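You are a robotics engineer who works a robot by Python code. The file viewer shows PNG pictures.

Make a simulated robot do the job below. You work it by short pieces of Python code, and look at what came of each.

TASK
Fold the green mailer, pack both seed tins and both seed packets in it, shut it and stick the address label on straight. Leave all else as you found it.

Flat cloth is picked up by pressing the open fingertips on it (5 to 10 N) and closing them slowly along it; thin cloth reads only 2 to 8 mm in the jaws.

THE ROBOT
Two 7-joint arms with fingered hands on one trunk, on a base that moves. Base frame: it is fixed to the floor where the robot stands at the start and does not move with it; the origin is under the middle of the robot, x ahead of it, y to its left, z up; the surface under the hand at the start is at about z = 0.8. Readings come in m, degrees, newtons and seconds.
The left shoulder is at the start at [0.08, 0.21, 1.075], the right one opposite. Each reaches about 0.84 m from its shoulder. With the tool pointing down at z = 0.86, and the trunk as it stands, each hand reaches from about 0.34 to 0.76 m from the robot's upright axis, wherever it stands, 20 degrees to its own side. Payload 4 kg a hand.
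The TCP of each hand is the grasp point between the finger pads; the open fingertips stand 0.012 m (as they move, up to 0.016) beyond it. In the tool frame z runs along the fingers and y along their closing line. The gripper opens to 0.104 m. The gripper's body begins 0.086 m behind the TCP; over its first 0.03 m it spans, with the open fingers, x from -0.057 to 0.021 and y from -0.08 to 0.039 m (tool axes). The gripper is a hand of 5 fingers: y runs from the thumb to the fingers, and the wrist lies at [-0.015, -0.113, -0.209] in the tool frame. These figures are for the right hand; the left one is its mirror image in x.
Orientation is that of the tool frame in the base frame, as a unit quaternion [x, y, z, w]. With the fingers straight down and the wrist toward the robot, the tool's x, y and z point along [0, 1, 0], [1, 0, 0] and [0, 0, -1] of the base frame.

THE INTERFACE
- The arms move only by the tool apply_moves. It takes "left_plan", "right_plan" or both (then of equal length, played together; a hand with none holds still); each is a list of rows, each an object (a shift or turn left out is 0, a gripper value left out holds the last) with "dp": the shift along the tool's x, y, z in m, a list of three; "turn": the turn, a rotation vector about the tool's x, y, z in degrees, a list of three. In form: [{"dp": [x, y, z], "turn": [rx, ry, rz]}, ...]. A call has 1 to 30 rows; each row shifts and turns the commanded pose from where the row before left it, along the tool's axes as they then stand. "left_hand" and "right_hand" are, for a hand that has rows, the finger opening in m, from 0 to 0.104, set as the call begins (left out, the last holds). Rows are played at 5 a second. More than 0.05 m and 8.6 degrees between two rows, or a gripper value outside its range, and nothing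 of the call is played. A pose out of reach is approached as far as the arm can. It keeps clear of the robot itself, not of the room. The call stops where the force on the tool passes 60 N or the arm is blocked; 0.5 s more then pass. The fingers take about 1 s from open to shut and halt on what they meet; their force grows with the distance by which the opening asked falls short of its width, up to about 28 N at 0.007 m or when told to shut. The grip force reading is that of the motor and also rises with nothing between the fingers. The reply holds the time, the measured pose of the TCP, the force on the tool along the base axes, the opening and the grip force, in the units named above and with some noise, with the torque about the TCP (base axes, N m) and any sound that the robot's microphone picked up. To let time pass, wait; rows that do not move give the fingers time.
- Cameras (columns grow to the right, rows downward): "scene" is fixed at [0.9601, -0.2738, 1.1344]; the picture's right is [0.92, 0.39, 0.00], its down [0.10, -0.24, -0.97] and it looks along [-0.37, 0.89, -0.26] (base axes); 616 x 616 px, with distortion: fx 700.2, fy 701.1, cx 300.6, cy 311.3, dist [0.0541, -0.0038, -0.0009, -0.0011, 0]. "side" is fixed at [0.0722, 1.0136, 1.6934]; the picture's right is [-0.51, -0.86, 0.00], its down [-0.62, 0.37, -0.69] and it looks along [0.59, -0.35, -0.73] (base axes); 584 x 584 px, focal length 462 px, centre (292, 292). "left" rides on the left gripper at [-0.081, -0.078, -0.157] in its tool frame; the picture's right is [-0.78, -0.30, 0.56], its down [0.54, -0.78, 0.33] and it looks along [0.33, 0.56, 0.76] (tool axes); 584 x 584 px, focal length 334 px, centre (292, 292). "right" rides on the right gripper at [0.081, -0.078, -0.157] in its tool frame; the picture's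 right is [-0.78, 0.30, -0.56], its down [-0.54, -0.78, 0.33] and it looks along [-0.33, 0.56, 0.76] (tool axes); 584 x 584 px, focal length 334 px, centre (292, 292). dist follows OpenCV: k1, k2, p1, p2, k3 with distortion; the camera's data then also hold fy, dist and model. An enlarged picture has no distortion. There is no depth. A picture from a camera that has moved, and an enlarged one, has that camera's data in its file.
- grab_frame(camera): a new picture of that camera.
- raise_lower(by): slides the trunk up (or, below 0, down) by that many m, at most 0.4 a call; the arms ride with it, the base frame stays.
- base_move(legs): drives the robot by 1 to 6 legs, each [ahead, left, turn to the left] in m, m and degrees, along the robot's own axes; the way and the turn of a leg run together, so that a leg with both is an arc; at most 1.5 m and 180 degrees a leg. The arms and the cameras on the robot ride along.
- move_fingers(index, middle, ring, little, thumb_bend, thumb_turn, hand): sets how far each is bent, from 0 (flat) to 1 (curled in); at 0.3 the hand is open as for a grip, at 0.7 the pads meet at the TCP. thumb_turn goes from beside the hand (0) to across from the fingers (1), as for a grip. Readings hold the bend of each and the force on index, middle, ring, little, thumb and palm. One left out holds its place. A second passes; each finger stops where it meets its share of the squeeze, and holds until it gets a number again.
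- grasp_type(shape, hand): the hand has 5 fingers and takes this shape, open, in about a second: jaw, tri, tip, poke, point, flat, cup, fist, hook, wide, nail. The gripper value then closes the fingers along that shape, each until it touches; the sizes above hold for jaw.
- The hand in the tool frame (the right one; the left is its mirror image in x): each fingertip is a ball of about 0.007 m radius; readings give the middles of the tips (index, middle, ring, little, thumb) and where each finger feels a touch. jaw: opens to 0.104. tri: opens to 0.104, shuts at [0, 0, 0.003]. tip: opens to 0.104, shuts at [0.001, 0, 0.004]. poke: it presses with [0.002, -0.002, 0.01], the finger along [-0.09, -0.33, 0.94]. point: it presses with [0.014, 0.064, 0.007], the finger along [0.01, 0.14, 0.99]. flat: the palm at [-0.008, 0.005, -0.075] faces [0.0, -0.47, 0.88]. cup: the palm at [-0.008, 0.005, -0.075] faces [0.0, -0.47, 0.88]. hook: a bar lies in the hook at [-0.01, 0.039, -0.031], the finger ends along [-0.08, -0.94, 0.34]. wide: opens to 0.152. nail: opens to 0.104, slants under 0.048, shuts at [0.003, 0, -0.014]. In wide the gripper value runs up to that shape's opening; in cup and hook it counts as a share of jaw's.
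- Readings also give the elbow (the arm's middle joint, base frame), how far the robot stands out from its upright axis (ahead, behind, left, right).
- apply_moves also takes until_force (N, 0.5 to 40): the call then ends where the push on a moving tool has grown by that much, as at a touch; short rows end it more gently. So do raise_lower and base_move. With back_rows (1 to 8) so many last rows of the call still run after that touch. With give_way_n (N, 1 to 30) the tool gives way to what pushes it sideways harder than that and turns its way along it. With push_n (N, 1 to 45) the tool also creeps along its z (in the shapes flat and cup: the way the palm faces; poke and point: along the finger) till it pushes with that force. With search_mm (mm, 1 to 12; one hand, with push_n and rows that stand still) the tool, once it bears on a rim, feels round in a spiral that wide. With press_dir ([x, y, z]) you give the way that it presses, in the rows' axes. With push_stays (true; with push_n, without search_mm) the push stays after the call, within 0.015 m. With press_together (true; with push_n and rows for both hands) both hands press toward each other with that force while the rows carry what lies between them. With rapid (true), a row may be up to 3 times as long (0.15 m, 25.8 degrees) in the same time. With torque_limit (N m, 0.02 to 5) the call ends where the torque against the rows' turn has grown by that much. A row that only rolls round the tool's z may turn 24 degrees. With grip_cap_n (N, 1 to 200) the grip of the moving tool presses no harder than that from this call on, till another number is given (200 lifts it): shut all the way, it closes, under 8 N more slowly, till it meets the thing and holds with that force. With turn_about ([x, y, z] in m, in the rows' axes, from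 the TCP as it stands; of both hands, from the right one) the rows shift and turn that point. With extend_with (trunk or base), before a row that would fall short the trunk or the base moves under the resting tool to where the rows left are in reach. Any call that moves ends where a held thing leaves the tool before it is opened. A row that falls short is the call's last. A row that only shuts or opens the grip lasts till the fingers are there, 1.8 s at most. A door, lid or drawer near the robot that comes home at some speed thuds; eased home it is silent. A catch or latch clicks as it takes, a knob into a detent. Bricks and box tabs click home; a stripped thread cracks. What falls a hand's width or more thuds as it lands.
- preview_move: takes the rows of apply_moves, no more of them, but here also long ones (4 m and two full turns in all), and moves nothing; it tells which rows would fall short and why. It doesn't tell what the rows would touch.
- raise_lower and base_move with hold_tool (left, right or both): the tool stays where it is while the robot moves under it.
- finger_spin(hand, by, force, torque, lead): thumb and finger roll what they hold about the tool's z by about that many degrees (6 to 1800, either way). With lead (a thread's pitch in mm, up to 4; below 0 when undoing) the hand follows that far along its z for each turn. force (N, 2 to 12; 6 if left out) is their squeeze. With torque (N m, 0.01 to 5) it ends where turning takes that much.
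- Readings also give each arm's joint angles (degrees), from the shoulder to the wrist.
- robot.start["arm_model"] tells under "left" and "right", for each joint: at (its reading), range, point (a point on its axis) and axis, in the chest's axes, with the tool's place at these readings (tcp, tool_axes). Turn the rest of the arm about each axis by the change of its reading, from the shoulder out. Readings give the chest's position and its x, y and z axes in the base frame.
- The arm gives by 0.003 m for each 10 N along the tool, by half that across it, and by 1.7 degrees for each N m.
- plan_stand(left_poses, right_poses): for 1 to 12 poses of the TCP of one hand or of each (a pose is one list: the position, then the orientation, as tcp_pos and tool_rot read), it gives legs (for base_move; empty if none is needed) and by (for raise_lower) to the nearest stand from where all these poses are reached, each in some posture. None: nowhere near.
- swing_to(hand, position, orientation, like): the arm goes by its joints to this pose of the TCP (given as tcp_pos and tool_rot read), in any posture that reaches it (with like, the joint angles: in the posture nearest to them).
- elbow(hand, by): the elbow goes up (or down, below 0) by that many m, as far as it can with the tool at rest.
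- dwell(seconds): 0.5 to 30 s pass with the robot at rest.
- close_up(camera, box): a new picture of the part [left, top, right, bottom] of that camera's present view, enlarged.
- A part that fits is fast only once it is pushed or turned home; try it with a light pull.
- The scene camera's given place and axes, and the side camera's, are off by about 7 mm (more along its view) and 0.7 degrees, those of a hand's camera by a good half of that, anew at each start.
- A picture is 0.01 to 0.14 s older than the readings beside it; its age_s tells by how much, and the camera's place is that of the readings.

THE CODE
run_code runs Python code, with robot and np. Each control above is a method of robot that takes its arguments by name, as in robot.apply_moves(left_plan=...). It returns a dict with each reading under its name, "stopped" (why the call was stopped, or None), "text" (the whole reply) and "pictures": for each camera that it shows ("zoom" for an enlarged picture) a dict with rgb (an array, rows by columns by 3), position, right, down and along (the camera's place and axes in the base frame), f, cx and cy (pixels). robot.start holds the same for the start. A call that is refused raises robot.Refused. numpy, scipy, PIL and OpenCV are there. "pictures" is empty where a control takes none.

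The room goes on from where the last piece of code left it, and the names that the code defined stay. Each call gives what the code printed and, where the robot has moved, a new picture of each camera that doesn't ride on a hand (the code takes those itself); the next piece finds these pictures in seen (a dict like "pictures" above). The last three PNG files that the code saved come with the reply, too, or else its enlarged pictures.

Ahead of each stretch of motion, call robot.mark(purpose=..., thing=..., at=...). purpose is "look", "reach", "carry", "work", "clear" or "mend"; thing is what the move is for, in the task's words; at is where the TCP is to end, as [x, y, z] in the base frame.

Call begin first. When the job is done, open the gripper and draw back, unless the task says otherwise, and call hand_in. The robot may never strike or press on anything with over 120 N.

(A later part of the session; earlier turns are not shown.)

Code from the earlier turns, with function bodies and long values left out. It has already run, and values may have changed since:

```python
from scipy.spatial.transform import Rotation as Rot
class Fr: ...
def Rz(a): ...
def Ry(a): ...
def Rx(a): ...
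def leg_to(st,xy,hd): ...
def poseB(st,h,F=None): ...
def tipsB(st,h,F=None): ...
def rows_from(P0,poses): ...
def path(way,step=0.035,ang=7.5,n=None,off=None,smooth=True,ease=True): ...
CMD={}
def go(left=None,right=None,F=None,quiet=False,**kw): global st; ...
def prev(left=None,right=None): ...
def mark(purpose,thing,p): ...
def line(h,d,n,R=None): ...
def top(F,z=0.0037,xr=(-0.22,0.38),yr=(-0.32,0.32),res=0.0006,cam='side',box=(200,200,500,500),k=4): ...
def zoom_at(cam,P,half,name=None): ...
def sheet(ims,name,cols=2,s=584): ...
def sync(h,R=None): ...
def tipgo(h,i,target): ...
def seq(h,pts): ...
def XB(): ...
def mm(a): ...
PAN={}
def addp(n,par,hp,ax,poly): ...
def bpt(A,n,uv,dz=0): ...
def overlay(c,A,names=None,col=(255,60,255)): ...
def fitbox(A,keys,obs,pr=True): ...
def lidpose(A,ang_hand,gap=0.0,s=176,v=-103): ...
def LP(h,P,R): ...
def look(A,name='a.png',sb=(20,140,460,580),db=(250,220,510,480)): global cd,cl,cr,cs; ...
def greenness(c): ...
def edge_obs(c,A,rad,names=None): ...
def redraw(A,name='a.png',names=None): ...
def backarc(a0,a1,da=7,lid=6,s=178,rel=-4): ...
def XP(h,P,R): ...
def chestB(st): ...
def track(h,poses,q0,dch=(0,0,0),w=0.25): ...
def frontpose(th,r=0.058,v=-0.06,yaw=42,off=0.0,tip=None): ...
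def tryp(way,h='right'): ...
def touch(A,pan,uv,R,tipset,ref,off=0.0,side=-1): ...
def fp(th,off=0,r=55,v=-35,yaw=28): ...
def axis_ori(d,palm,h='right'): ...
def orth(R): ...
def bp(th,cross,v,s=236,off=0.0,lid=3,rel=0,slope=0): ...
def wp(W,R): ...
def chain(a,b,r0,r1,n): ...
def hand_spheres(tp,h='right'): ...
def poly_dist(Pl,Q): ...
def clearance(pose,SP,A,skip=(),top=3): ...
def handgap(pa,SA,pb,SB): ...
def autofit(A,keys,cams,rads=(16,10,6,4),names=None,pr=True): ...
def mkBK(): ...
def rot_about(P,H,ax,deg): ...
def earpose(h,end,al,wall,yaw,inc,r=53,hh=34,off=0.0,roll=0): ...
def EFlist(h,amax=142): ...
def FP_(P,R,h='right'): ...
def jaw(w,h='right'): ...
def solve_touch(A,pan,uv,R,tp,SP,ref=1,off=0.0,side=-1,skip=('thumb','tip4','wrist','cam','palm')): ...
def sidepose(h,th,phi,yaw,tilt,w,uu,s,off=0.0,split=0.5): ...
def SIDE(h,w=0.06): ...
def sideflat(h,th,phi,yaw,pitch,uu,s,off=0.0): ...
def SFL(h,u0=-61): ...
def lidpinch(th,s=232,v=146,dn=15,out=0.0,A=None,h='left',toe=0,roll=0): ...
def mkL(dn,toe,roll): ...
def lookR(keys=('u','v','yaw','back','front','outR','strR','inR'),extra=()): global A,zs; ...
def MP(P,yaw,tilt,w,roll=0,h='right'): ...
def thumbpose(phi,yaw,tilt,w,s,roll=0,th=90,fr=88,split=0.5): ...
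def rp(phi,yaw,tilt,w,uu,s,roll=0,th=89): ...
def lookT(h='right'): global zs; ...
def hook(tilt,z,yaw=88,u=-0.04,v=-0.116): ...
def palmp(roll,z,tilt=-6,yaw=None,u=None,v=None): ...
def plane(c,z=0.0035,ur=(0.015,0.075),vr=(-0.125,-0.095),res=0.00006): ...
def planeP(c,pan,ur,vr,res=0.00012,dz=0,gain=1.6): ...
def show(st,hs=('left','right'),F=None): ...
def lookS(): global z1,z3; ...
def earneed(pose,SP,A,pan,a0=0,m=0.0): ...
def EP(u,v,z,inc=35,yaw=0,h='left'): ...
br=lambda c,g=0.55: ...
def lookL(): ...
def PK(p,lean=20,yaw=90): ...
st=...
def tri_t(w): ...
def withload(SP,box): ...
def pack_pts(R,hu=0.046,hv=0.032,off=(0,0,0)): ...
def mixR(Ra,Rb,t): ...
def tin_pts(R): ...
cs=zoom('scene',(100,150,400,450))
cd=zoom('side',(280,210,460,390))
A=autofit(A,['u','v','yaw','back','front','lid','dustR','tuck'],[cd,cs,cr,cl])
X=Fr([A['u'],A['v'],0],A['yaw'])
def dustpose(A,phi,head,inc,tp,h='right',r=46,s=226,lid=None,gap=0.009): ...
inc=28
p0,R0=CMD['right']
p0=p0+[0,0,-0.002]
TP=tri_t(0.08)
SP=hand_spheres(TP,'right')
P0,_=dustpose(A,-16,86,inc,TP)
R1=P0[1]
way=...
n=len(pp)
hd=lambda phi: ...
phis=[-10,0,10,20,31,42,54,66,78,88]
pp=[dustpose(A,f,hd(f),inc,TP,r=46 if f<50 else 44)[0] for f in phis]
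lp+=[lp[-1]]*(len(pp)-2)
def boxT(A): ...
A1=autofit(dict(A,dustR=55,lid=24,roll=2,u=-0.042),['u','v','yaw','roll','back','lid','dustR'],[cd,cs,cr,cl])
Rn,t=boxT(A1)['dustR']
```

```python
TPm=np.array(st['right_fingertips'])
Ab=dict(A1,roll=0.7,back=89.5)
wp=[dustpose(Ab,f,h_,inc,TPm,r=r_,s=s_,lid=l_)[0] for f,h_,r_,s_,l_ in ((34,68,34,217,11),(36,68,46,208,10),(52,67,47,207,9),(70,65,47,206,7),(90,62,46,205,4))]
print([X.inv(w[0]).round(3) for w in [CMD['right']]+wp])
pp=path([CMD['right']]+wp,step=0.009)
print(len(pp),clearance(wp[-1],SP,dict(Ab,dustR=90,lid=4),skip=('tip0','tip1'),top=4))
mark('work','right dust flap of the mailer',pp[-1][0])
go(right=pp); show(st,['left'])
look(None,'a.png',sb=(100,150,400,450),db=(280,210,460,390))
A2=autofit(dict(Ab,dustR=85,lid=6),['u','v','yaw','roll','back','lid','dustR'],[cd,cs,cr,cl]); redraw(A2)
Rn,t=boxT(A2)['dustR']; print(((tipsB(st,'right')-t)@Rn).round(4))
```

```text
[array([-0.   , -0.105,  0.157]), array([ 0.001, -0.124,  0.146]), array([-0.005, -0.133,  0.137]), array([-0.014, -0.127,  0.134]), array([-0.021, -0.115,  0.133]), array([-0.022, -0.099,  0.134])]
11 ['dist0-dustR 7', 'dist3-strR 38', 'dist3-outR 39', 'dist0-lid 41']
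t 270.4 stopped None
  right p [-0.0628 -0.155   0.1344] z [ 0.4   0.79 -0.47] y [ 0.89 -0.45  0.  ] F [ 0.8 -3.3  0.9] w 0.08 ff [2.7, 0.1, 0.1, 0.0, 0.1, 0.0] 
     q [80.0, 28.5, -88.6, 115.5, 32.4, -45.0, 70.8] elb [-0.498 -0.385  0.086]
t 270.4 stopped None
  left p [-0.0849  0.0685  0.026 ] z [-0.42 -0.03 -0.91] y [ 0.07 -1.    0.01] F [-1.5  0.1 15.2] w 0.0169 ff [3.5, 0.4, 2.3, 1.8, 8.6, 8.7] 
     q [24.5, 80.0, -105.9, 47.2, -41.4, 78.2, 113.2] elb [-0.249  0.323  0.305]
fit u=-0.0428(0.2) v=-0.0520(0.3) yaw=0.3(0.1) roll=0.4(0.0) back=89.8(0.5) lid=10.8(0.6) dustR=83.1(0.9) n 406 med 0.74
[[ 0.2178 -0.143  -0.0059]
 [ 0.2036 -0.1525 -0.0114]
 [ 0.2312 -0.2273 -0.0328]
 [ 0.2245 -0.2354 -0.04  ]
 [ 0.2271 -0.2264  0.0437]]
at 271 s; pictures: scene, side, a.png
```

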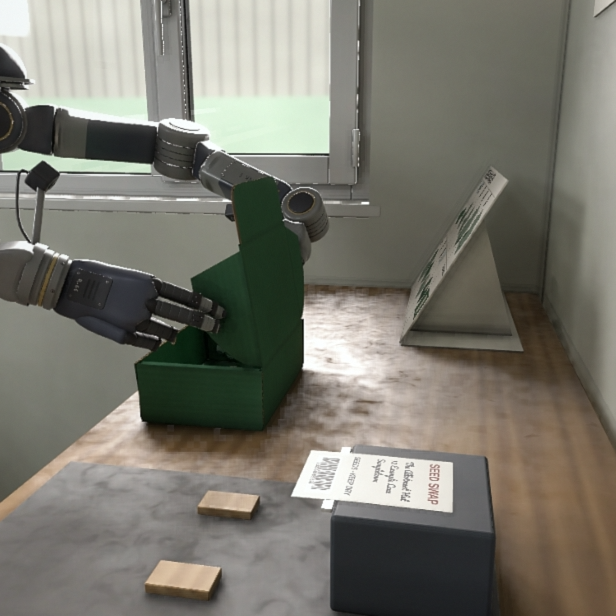

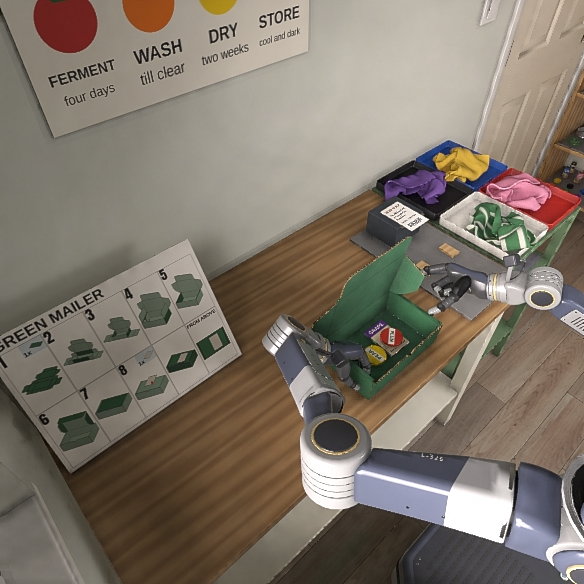

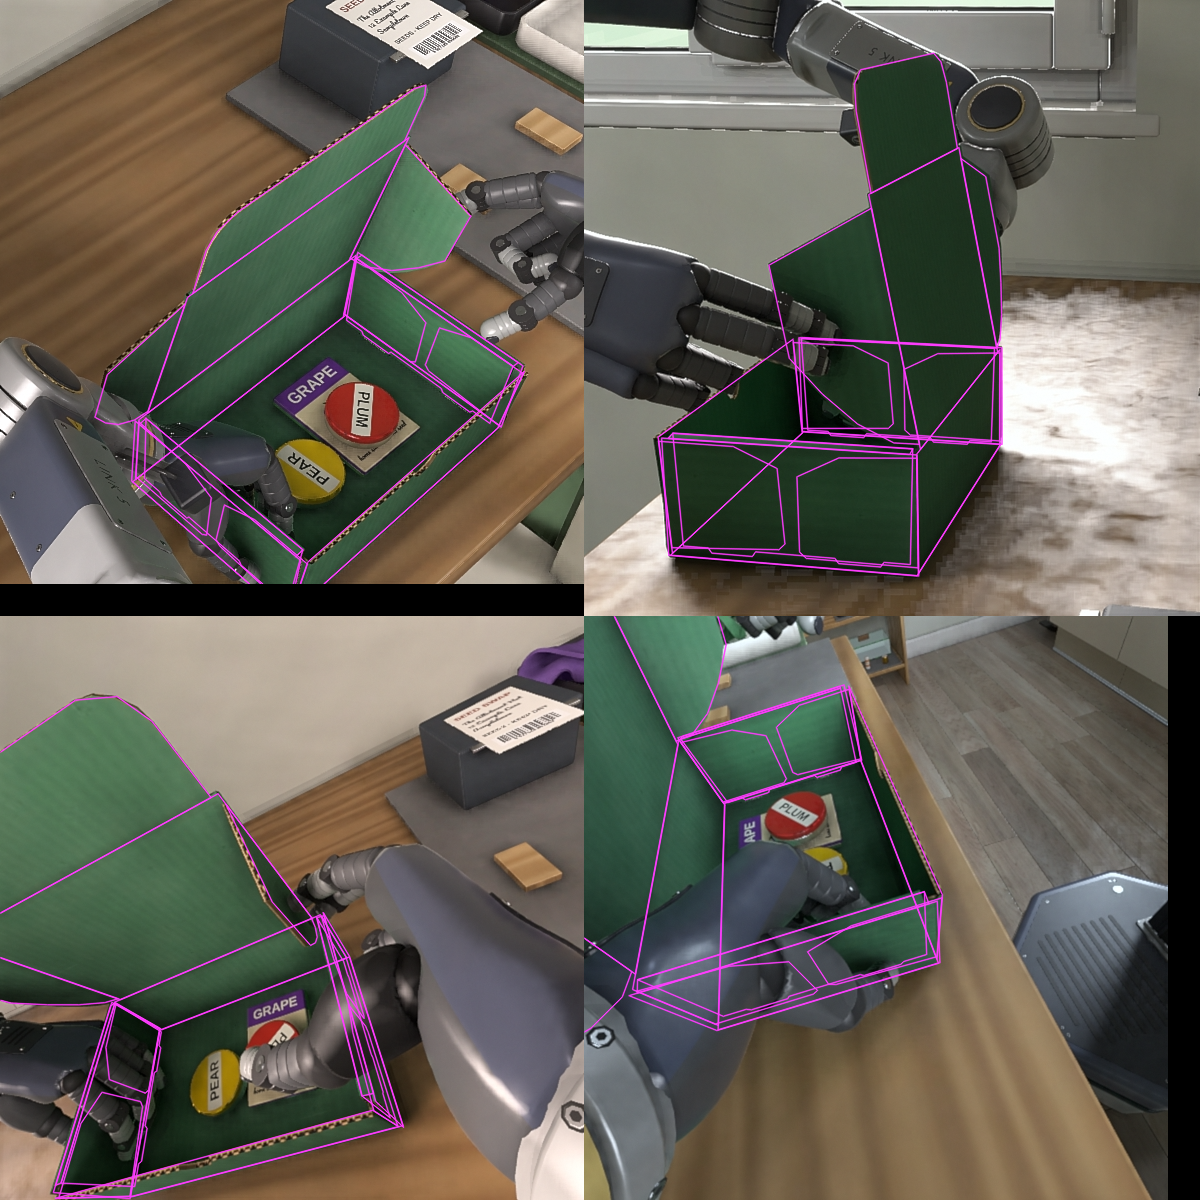

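```python
def dustidx(A,phi,head,inc,tp,h='right',r=46,s=215,lid=None,gap=0.008,k=0):
    sg=-1 if h=='right' else 1; n='dustR' if h=='right' else 'dustL'
    A2=dict(A); A2[n]=phi
    if lid is not None: A2['lid']=lid
    P=bpt(A2,n,(s,sg*(107+r)),-gap); R=Rz(sg*(90-head))@EP(0,0,0,inc,0,h)[1]
    return (P-R@tp[k],R),A2
Ab=dict(A2,roll=0.3,back=88)
wp=[dustidx(Ab,f,h_,inc,TPm,r=r_,s=s_,lid=l_)[0] for f,h_,r_,s_,l_ in ((100,60,42,217,9),(118,57,45,216,4),(135,54,46,215,-3))]
print([X.inv(w[0]).round(3) for w in [CMD['right']]+wp])
pp=path([CMD['right']]+wp,step=0.009)
print(len(pp),clearance(wp[-1],SP,dict(Ab,dustR=135,lid=-3),skip=('tip0','tip1'),top=4))
go(right=pp); show(st,['left'])
look(None,'a.png',sb=(100,150,400,450),db=(280,210,460,390))
A2=autofit(dict(Ab,dustR=133,lid=0),['u','v','yaw','roll','back','lid','dustR'],[cd,cs,cr,cl]); redraw(A2)
Rn,t=boxT(A2)['dustR']; print(((tipsB(st,'right')-t)@Rn).round(4))
```

```text
[array([-0.022, -0.099,  0.134]), array([-0.024, -0.089,  0.134]), array([-0.018, -0.072,  0.137]), array([-0.002, -0.058,  0.141])]
7 ['dist0-dustR 7', 'dist0-lid 34', 'prox3-strR 40', 'prox3-inR 41']
t 272.6 stopped None
  right p [-0.0447 -0.1106  0.1418] z [ 0.5   0.73 -0.47] y [ 0.83 -0.56  0.  ] F [-0.8 -2.3 -0.6] w 0.0791 ff [1.9, 0.0, 0.0, 0.1, 0.0, 0.0] 
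     q [58.1, 20.5, -76.7, 115.2, 6.0, -52.0, 88.0] elb [-0.469 -0.334  0.07 ]
t 272.6 stopped None
  left p [-0.0848  0.069   0.0259] z [-0.42 -0.04 -0.91] y [ 0.07 -1.    0.01] F [-1.1  1.7 14.3] w 0.0164 ff [3.8, 0.6, 2.5, 0.9, 7.9, 8.8] 
     q [24.7, 79.8, -105.9, 47.3, -41.4, 78.0, 113.1] elb [-0.249  0.323  0.305]
fit u=-0.0425(0.2) v=-0.0520(0.3) yaw=0.8(0.1) roll=1.6(0.1) back=88.0(0.5) lid=1.8(0.6) dustR=140.3(0.7) n 391 med 0.84
[[ 0.2139 -0.1492 -0.0119]
 [ 0.1992 -0.1471 -0.0183]
 [ 0.2116 -0.1826 -0.0925]
 [ 0.2035 -0.1816 -0.1022]
 [ 0.2076 -0.2392 -0.0409]]
at 273 s; pictures: scene, side, a.png
```

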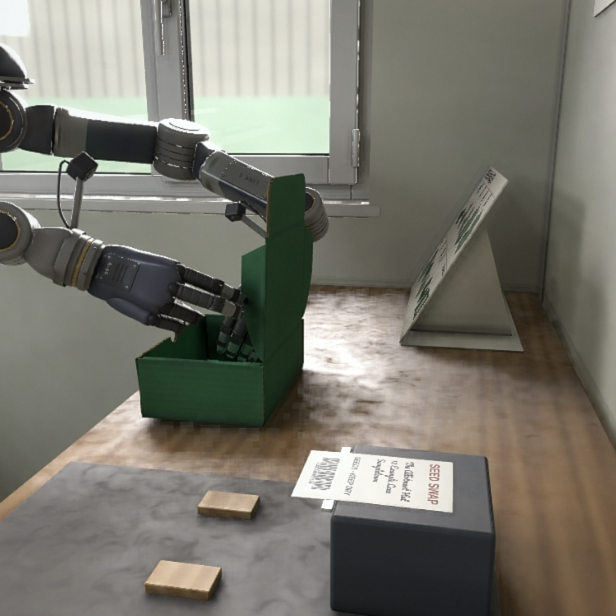

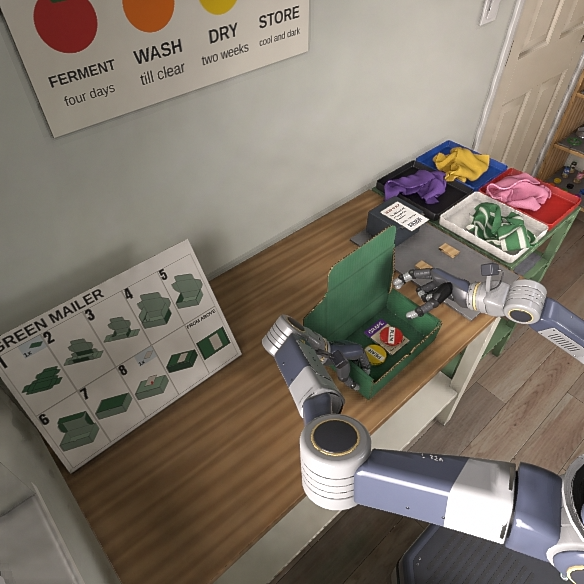

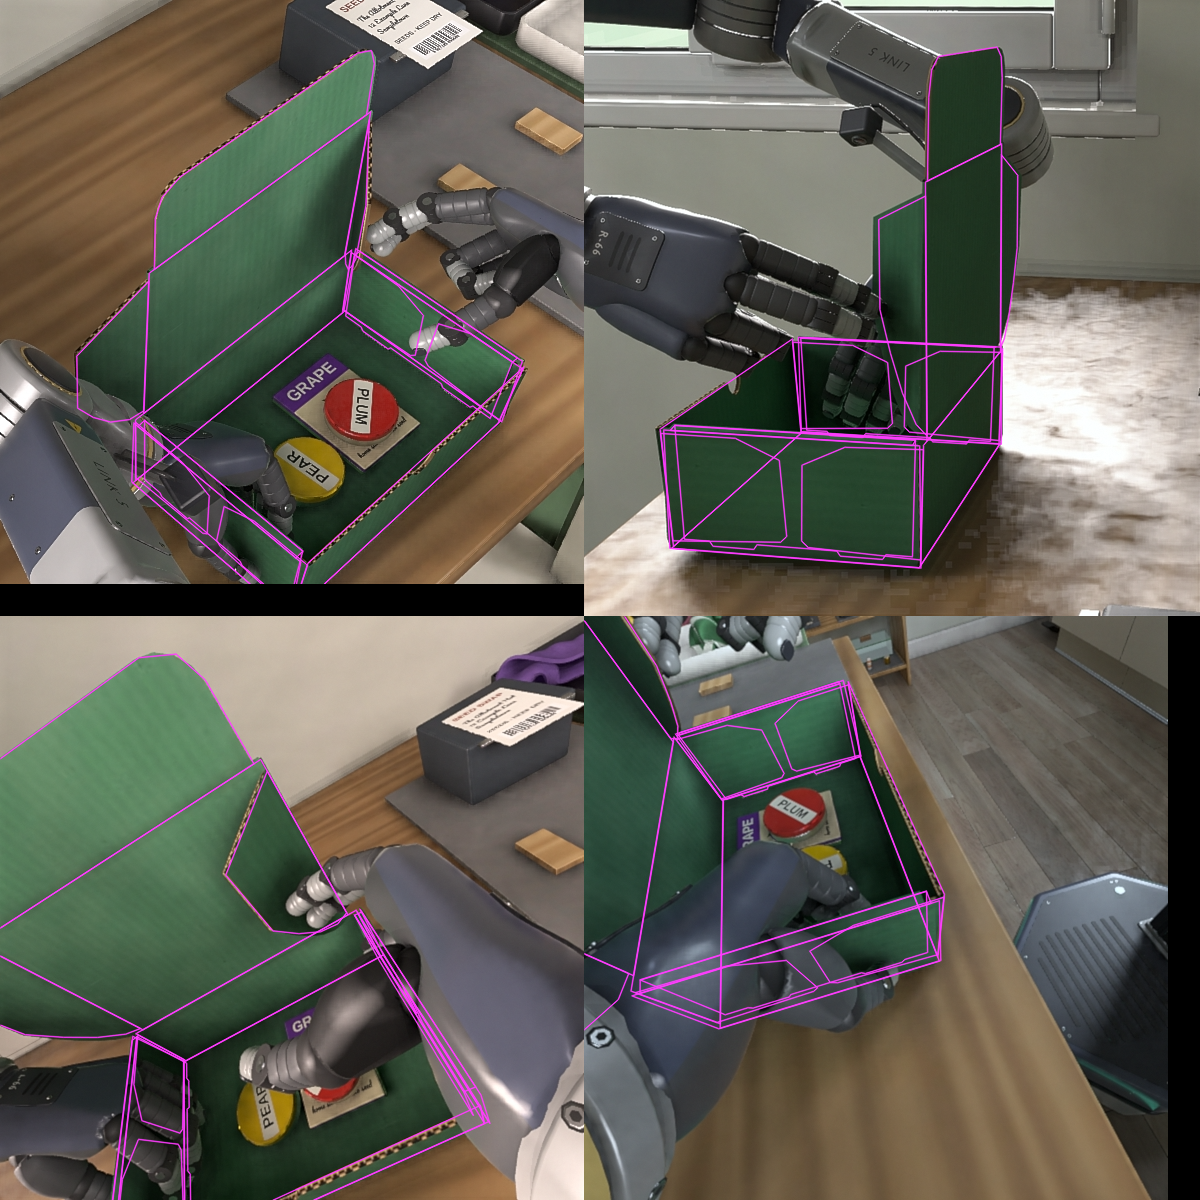

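```python
Ab=dict(A2,roll=1.0,back=87)
wp=[dustidx(Ab,f,h_,inc,TPm,r=r_,s=s_,lid=l_,gap=0.011)[0] for f,h_,r_,s_,l_ in ((153,52,44,214,-1),(166,50,45,214,-3))]
print([X.inv(w[0]).round(3) for w in [CMD['right']]+wp])
pp=path([CMD['right']]+wp,step=0.008)
print(len(pp),clearance(wp[-1],SP,dict(Ab,dustR=166,lid=-3),skip=('tip0','tip1'),top=4))
mark('work','right dust flap of the mailer',pp[-1][0])
go(right=pp); show(st,['left'])
look(None,'a.png',sb=(100,150,400,450),db=(280,210,460,390))
A2=autofit(dict(Ab,dustR=163,lid=-3),['u','v','yaw','roll','back','lid','dustR'],[cd,cs,cr,cl]); redraw(A2)
Rn,t=boxT(A2)['dustR']; print(((tipsB(st,'right')-t)@Rn).round(4))
```

```text
[array([-0.002, -0.058,  0.141]), array([ 0.008, -0.047,  0.141]), array([ 0.019, -0.039,  0.141])]
5 ['dist0-dustR 9', 'dist0-lid 18', 'prox3-strR 41', 'prox3-inR 42']
t 274.0 stopped None
  right p [-0.0231 -0.0916  0.1421] z [ 0.54  0.7  -0.47] y [ 0.79 -0.62  0.  ] F [-1.1  1.  -0.3] w 0.0773 ff [1.4, 0.0, 0.1, 0.0, 0.0, 0.0] 
     q [44.0, 23.5, -69.9, 110.8, -3.8, -54.6, 99.7] elb [-0.431 -0.334  0.075]
t 274.0 stopped None
  left p [-0.0845  0.0682  0.0258] z [-0.42 -0.04 -0.91] y [ 0.07 -1.    0.01] F [-0.3  0.2 14.8] w 0.0169 ff [4.2, 0.4, 2.3, 1.3, 7.1, 9.1] 
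     q [24.6, 79.8, -105.9, 47.3, -41.4, 77.9, 113.2] elb [-0.249  0.323  0.305]
fit u=-0.0410(0.2) v=-0.0522(0.2) yaw=1.4(0.1) roll=0.0(0.1) back=84.2(0.4) lid=0.2(0.5) dustR=156.4(0.5) n 365 med 0.73
[[ 0.2186 -0.1593 -0.0092]
 [ 0.2024 -0.1548 -0.014 ]
 [ 0.2075 -0.175  -0.0945]
 [ 0.1989 -0.1715 -0.1032]
 [ 0.2026 -0.2407 -0.0553]]
at 274 s; pictures: scene, side, a.png
```

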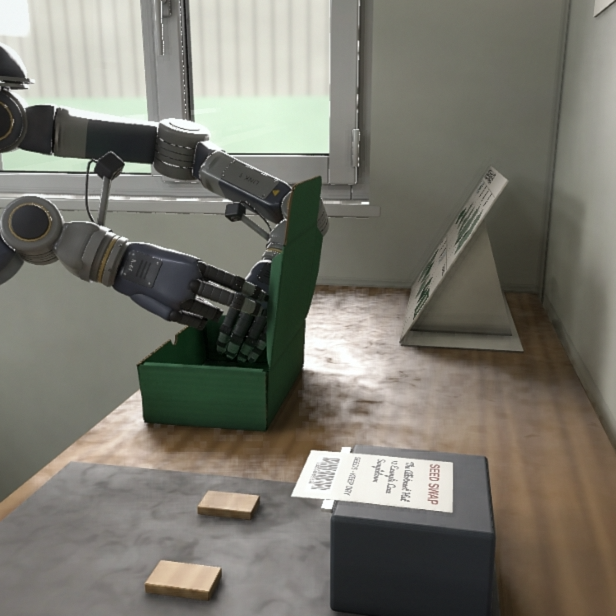

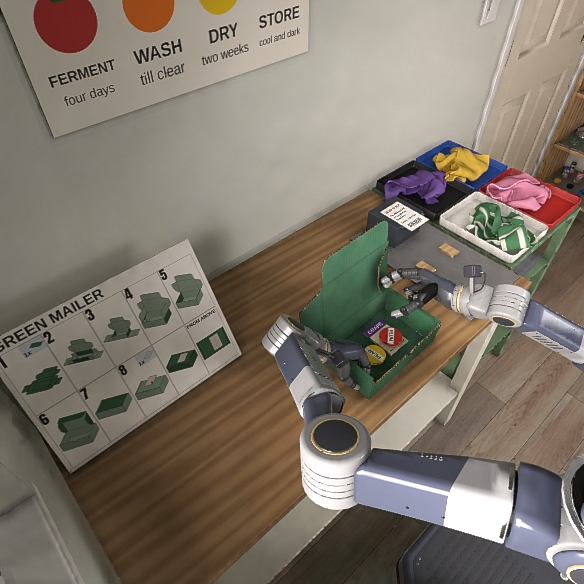

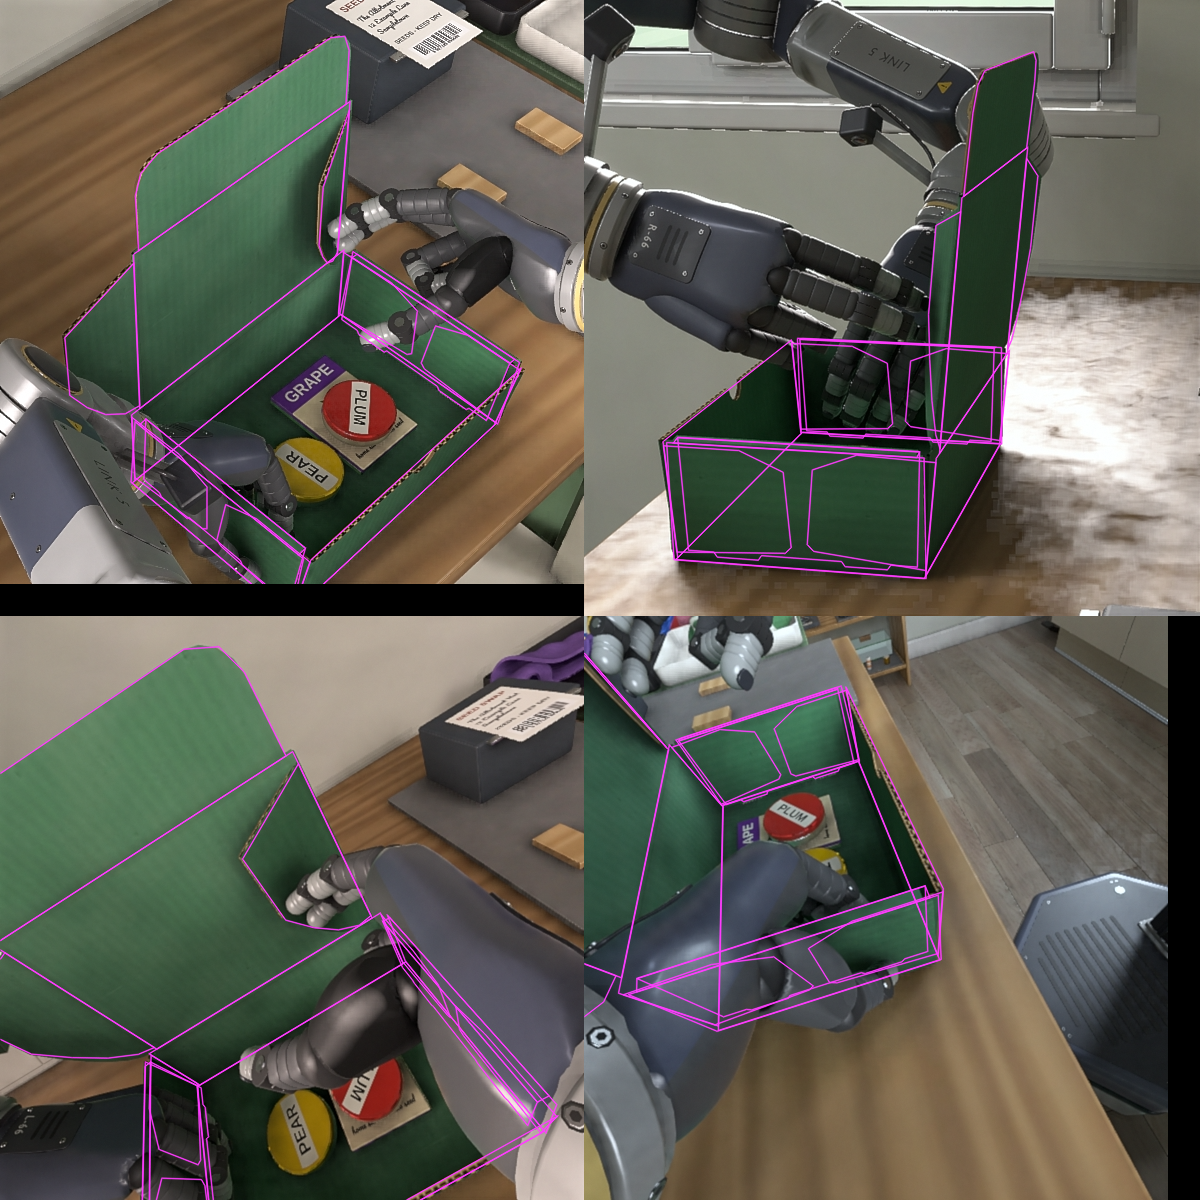

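```python
go(right=line('right',X.R@np.array([0.013,0.0005,0]),3))
look(None,'a.png',sb=(100,150,400,450),db=(280,210,460,390))
A2=autofit(dict(A2,dustR=165,lid=-2),['u','v','yaw','back','lid','dustR'],[cd,cs,cr,cl]); redraw(A2)
Rn,t=boxT(A2)['dustR']; print(((tipsB(st,'right')-t)@Rn).round(4))
```

```text
t 275.1 stopped None
  right p [-0.0074 -0.089   0.1413] z [ 0.55  0.69 -0.47] y [ 0.78 -0.62 -0.  ] F [-1.6  0.1  0.5] w 0.0799 ff [1.5, 0.0, 0.0, 0.0, 0.0, 0.0] 
     q [40.6, 26.0, -67.6, 108.1, -3.8, -54.4, 101.9] elb [-0.421 -0.336  0.077]
fit u=-0.0408(0.2) v=-0.0522(0.3) yaw=1.3(0.1) back=81.9(0.3) lid=-1.2(0.4) dustR=162.8(0.5) n 360 med 0.65
[[ 0.218  -0.1572 -0.0066]
 [ 0.2017 -0.1519 -0.0102]
 [ 0.2016 -0.1637 -0.0925]
 [ 0.1926 -0.1591 -0.1003]
 [ 0.1973 -0.233  -0.0601]]
at 275 s; pictures: scene, side, a.png
```

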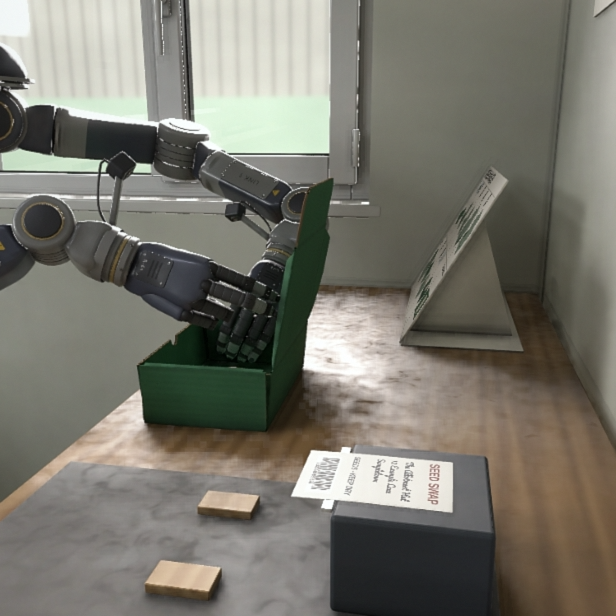

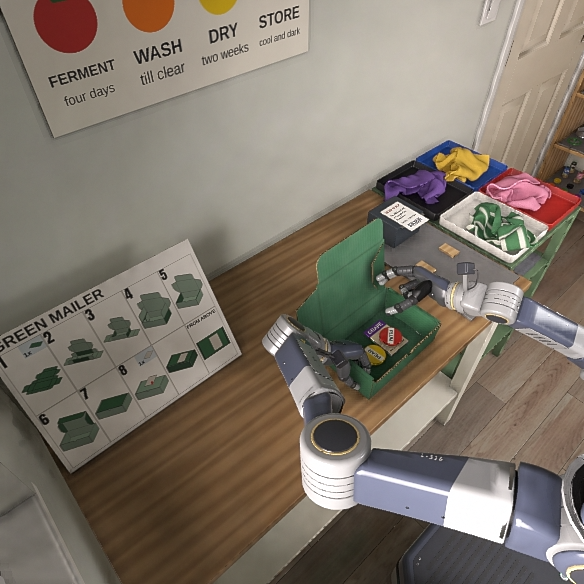

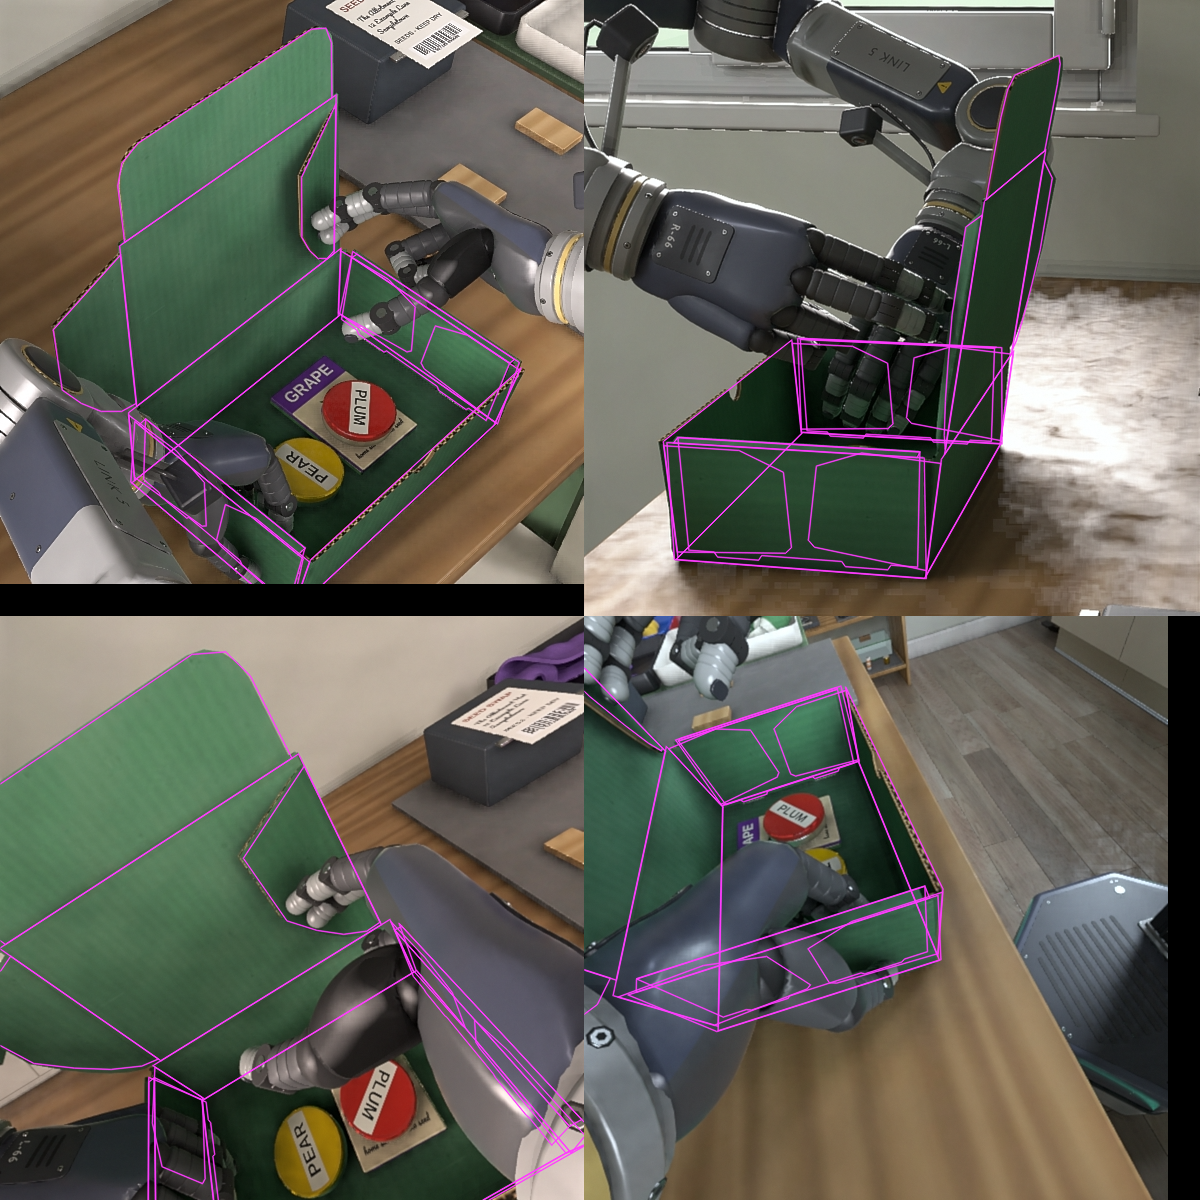

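```python
Ab=dict(A2,back=85,lid=1)
wp=[dustidx(Ab,f,h_,inc,TPm,r=r_,s=s_,gap=0.010)[0] for f,h_,r_,s_ in ((140,52,48,218),(112,54,50,224),(86,55,52,232))]
pp=path([CMD['right']]+wp,step=0.018)
print(len(pp),[X.inv(w[0]).round(3) for w in wp])
mark('clear','right dust flap of the mailer',pp[-1][0])
go(right=pp)
look(None,'a.png',sb=(100,150,400,450),db=(280,210,460,390))
A2=autofit(dict(Ab,dustR=100),['u','v','yaw','back','lid','dustR'],[cd,cs,cr,cl]); redraw(A2)
Rn,t=boxT(A2)['dustR']; print(((tipsB(st,'right')-t)@Rn).round(4))
```

```text
6 [array([ 0.004, -0.053,  0.142]), array([-0.008, -0.075,  0.149]), array([-0.009, -0.099,  0.157])]
t 276.8 stopped None
  right p [-0.0479 -0.1508  0.1588] z [ 0.49  0.74 -0.46] y [ 0.83 -0.55  0.  ] F [-0.6  0.1  0.3] w 0.08 ff [0.0, 0.1, 0.1, 0.0, 0.0, 0.1] 
     q [67.6, 23.8, -77.3, 117.7, 18.5, -52.4, 80.4] elb [-0.476 -0.355  0.075]
fit u=-0.0407(0.2) v=-0.0522(0.3) yaw=1.3(0.1) back=82.6(0.4) lid=1.7(0.6) dustR=86.5(0.9) n 391 med 0.76
[[ 0.2324 -0.1663 -0.006 ]
 [ 0.2166 -0.1695 -0.0123]
 [ 0.221  -0.2511 -0.0276]
 [ 0.2124 -0.2575 -0.0344]
 [ 0.2159 -0.2429  0.0484]]
at 277 s; pictures: scene, side, a.png
```

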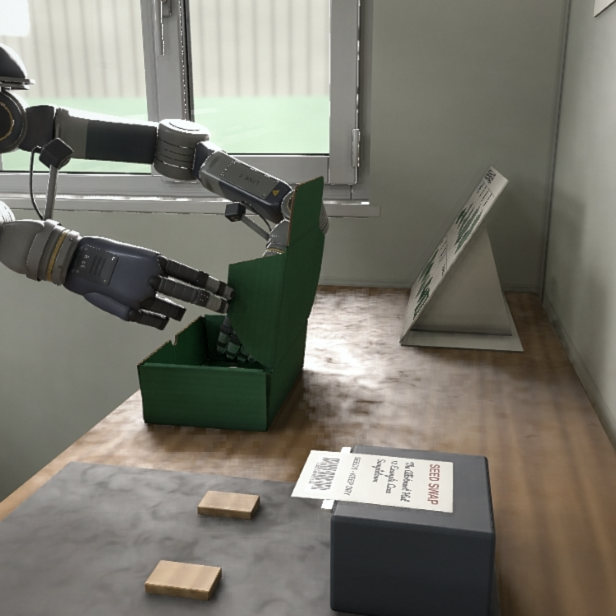

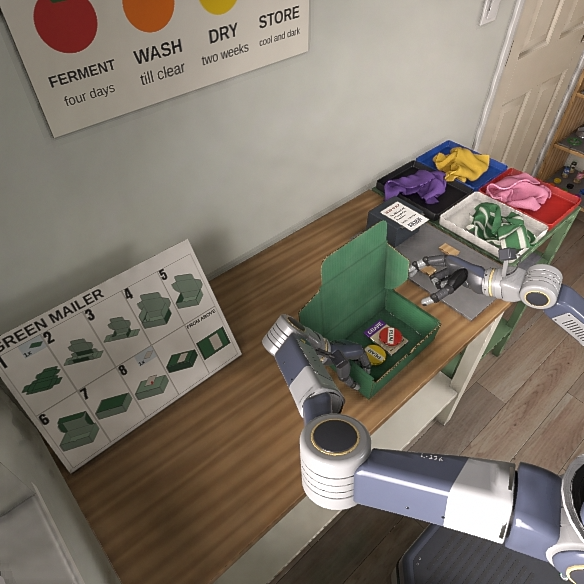

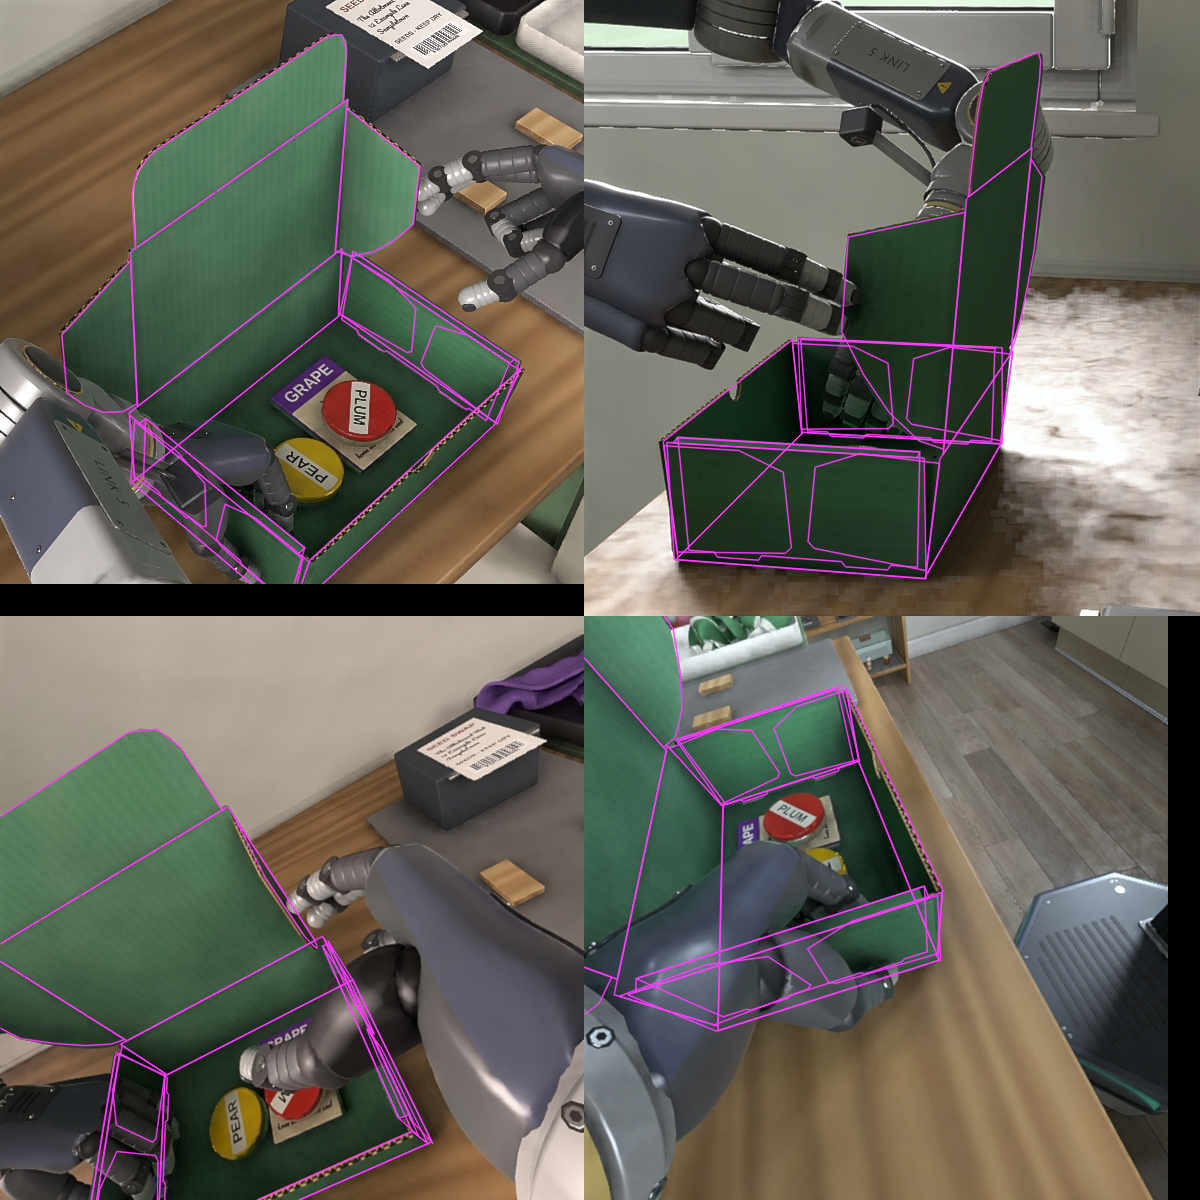

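```python
Ab=dict(A2)
wp=[dustidx(Ab,f,h_,inc,TPm,r=r_,s=s_,gap=0.010)[0] for f,h_,r_,s_ in ((62,58,54,238),)]
pp=path([CMD['right']]+wp,n=3)
mark('clear','right dust flap of the mailer',pp[-1][0])
go(right=pp)
look(None,'a.png',sb=(100,150,400,450),db=(280,210,460,390))
A2=autofit(dict(Ab,dustR=78),['u','v','yaw','back','lid','dustR'],[cd,cs,cr,cl]); redraw(A2)
Rn,t=boxT(A2)['dustR']; print(((tipsB(st,'right')-t)@Rn).round(4))
```

```text
t 277.9 stopped None
  right p [-0.0347 -0.1743  0.1641] z [ 0.45  0.76 -0.47] y [ 0.86 -0.51  0.  ] F [-0.1  0.6  0.1] w 0.08 ff [0.0, 0.0, 0.1, 0.0, 0.0, 0.1] 
     q [68.3, 31.3, -74.5, 113.8, 30.8, -50.0, 75.6] elb [-0.466 -0.389  0.094]
fit u=-0.0407(0.2) v=-0.0519(0.2) yaw=1.3(0.1) back=83.0(0.4) lid=1.1(0.6) dustR=86.1(0.9) n 393 med 0.69
[[ 0.2389 -0.1545 -0.0282]
 [ 0.2233 -0.1575 -0.035 ]
 [ 0.228  -0.2384 -0.0537]
 [ 0.2195 -0.2445 -0.0609]
 [ 0.2218 -0.2334  0.0226]]
at 278 s; pictures: scene, side, a.png
```

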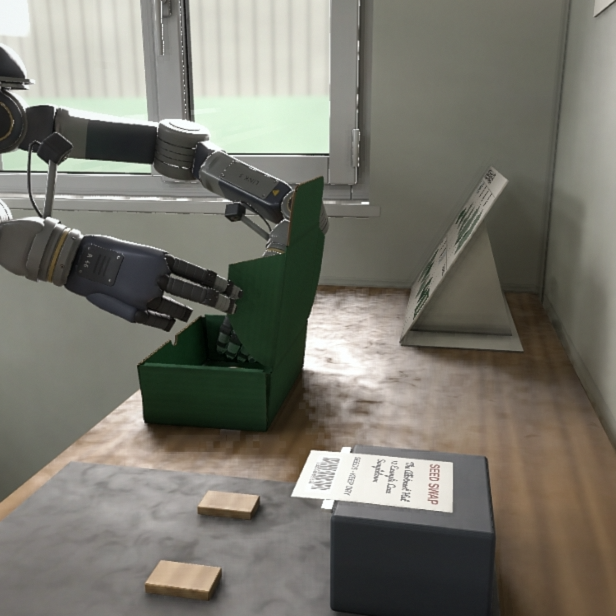

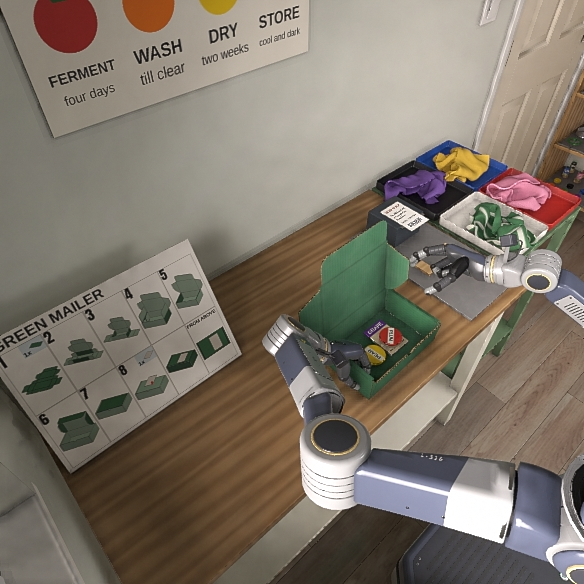

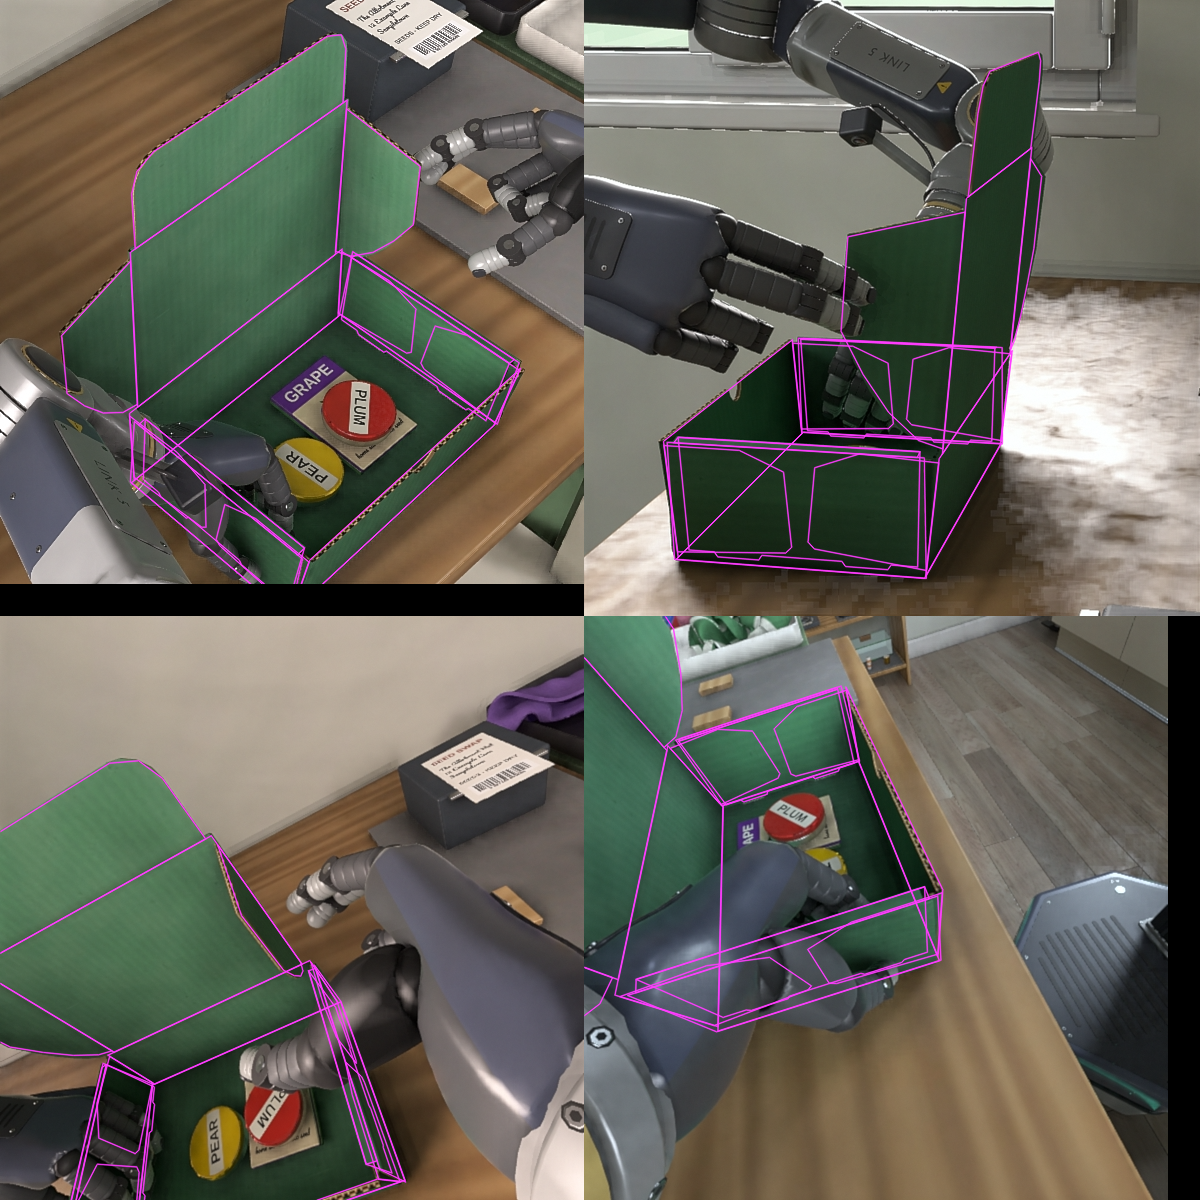

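```python
A=dict(A2,roll=0); X=Fr([A['u'],A['v'],0],A['yaw'])
Pz=X([0.06,-0.109,0.08])
c1=zoom_at('right',Pz,50); c2=zoom_at('side',Pz,22); c3=zoom_at('left',Pz,50); c4=zoom_at('scene',Pz,45)
sheet([np.clip(c['rgb']*1.6,0,255) for c in (c1,c2,c3,c4)],'a.png')
T=boxT(A)
for n in ('inR','outR','strR'): print(n,X.inv(PAN[n][3]@T[n][0].T+T[n][1]).round(4)[:4])
```

```text
inR [[-0.071  -0.1116  0.0745]
 [-0.0685 -0.1116  0.0055]
 [-0.053  -0.1116  0.0055]
 [-0.051  -0.1116  0.0025]]
outR [[-0.075  -0.118   0.0019]
 [-0.075  -0.118   0.0734]
 [ 0.075  -0.118   0.0734]
 [ 0.075  -0.118   0.0019]]
strR [[-0.071  -0.118   0.0734]
 [-0.071  -0.1116  0.0745]
 [ 0.071  -0.1116  0.0745]
 [ 0.071  -0.118   0.0734]]
at 278 s; pictures: a.png
```

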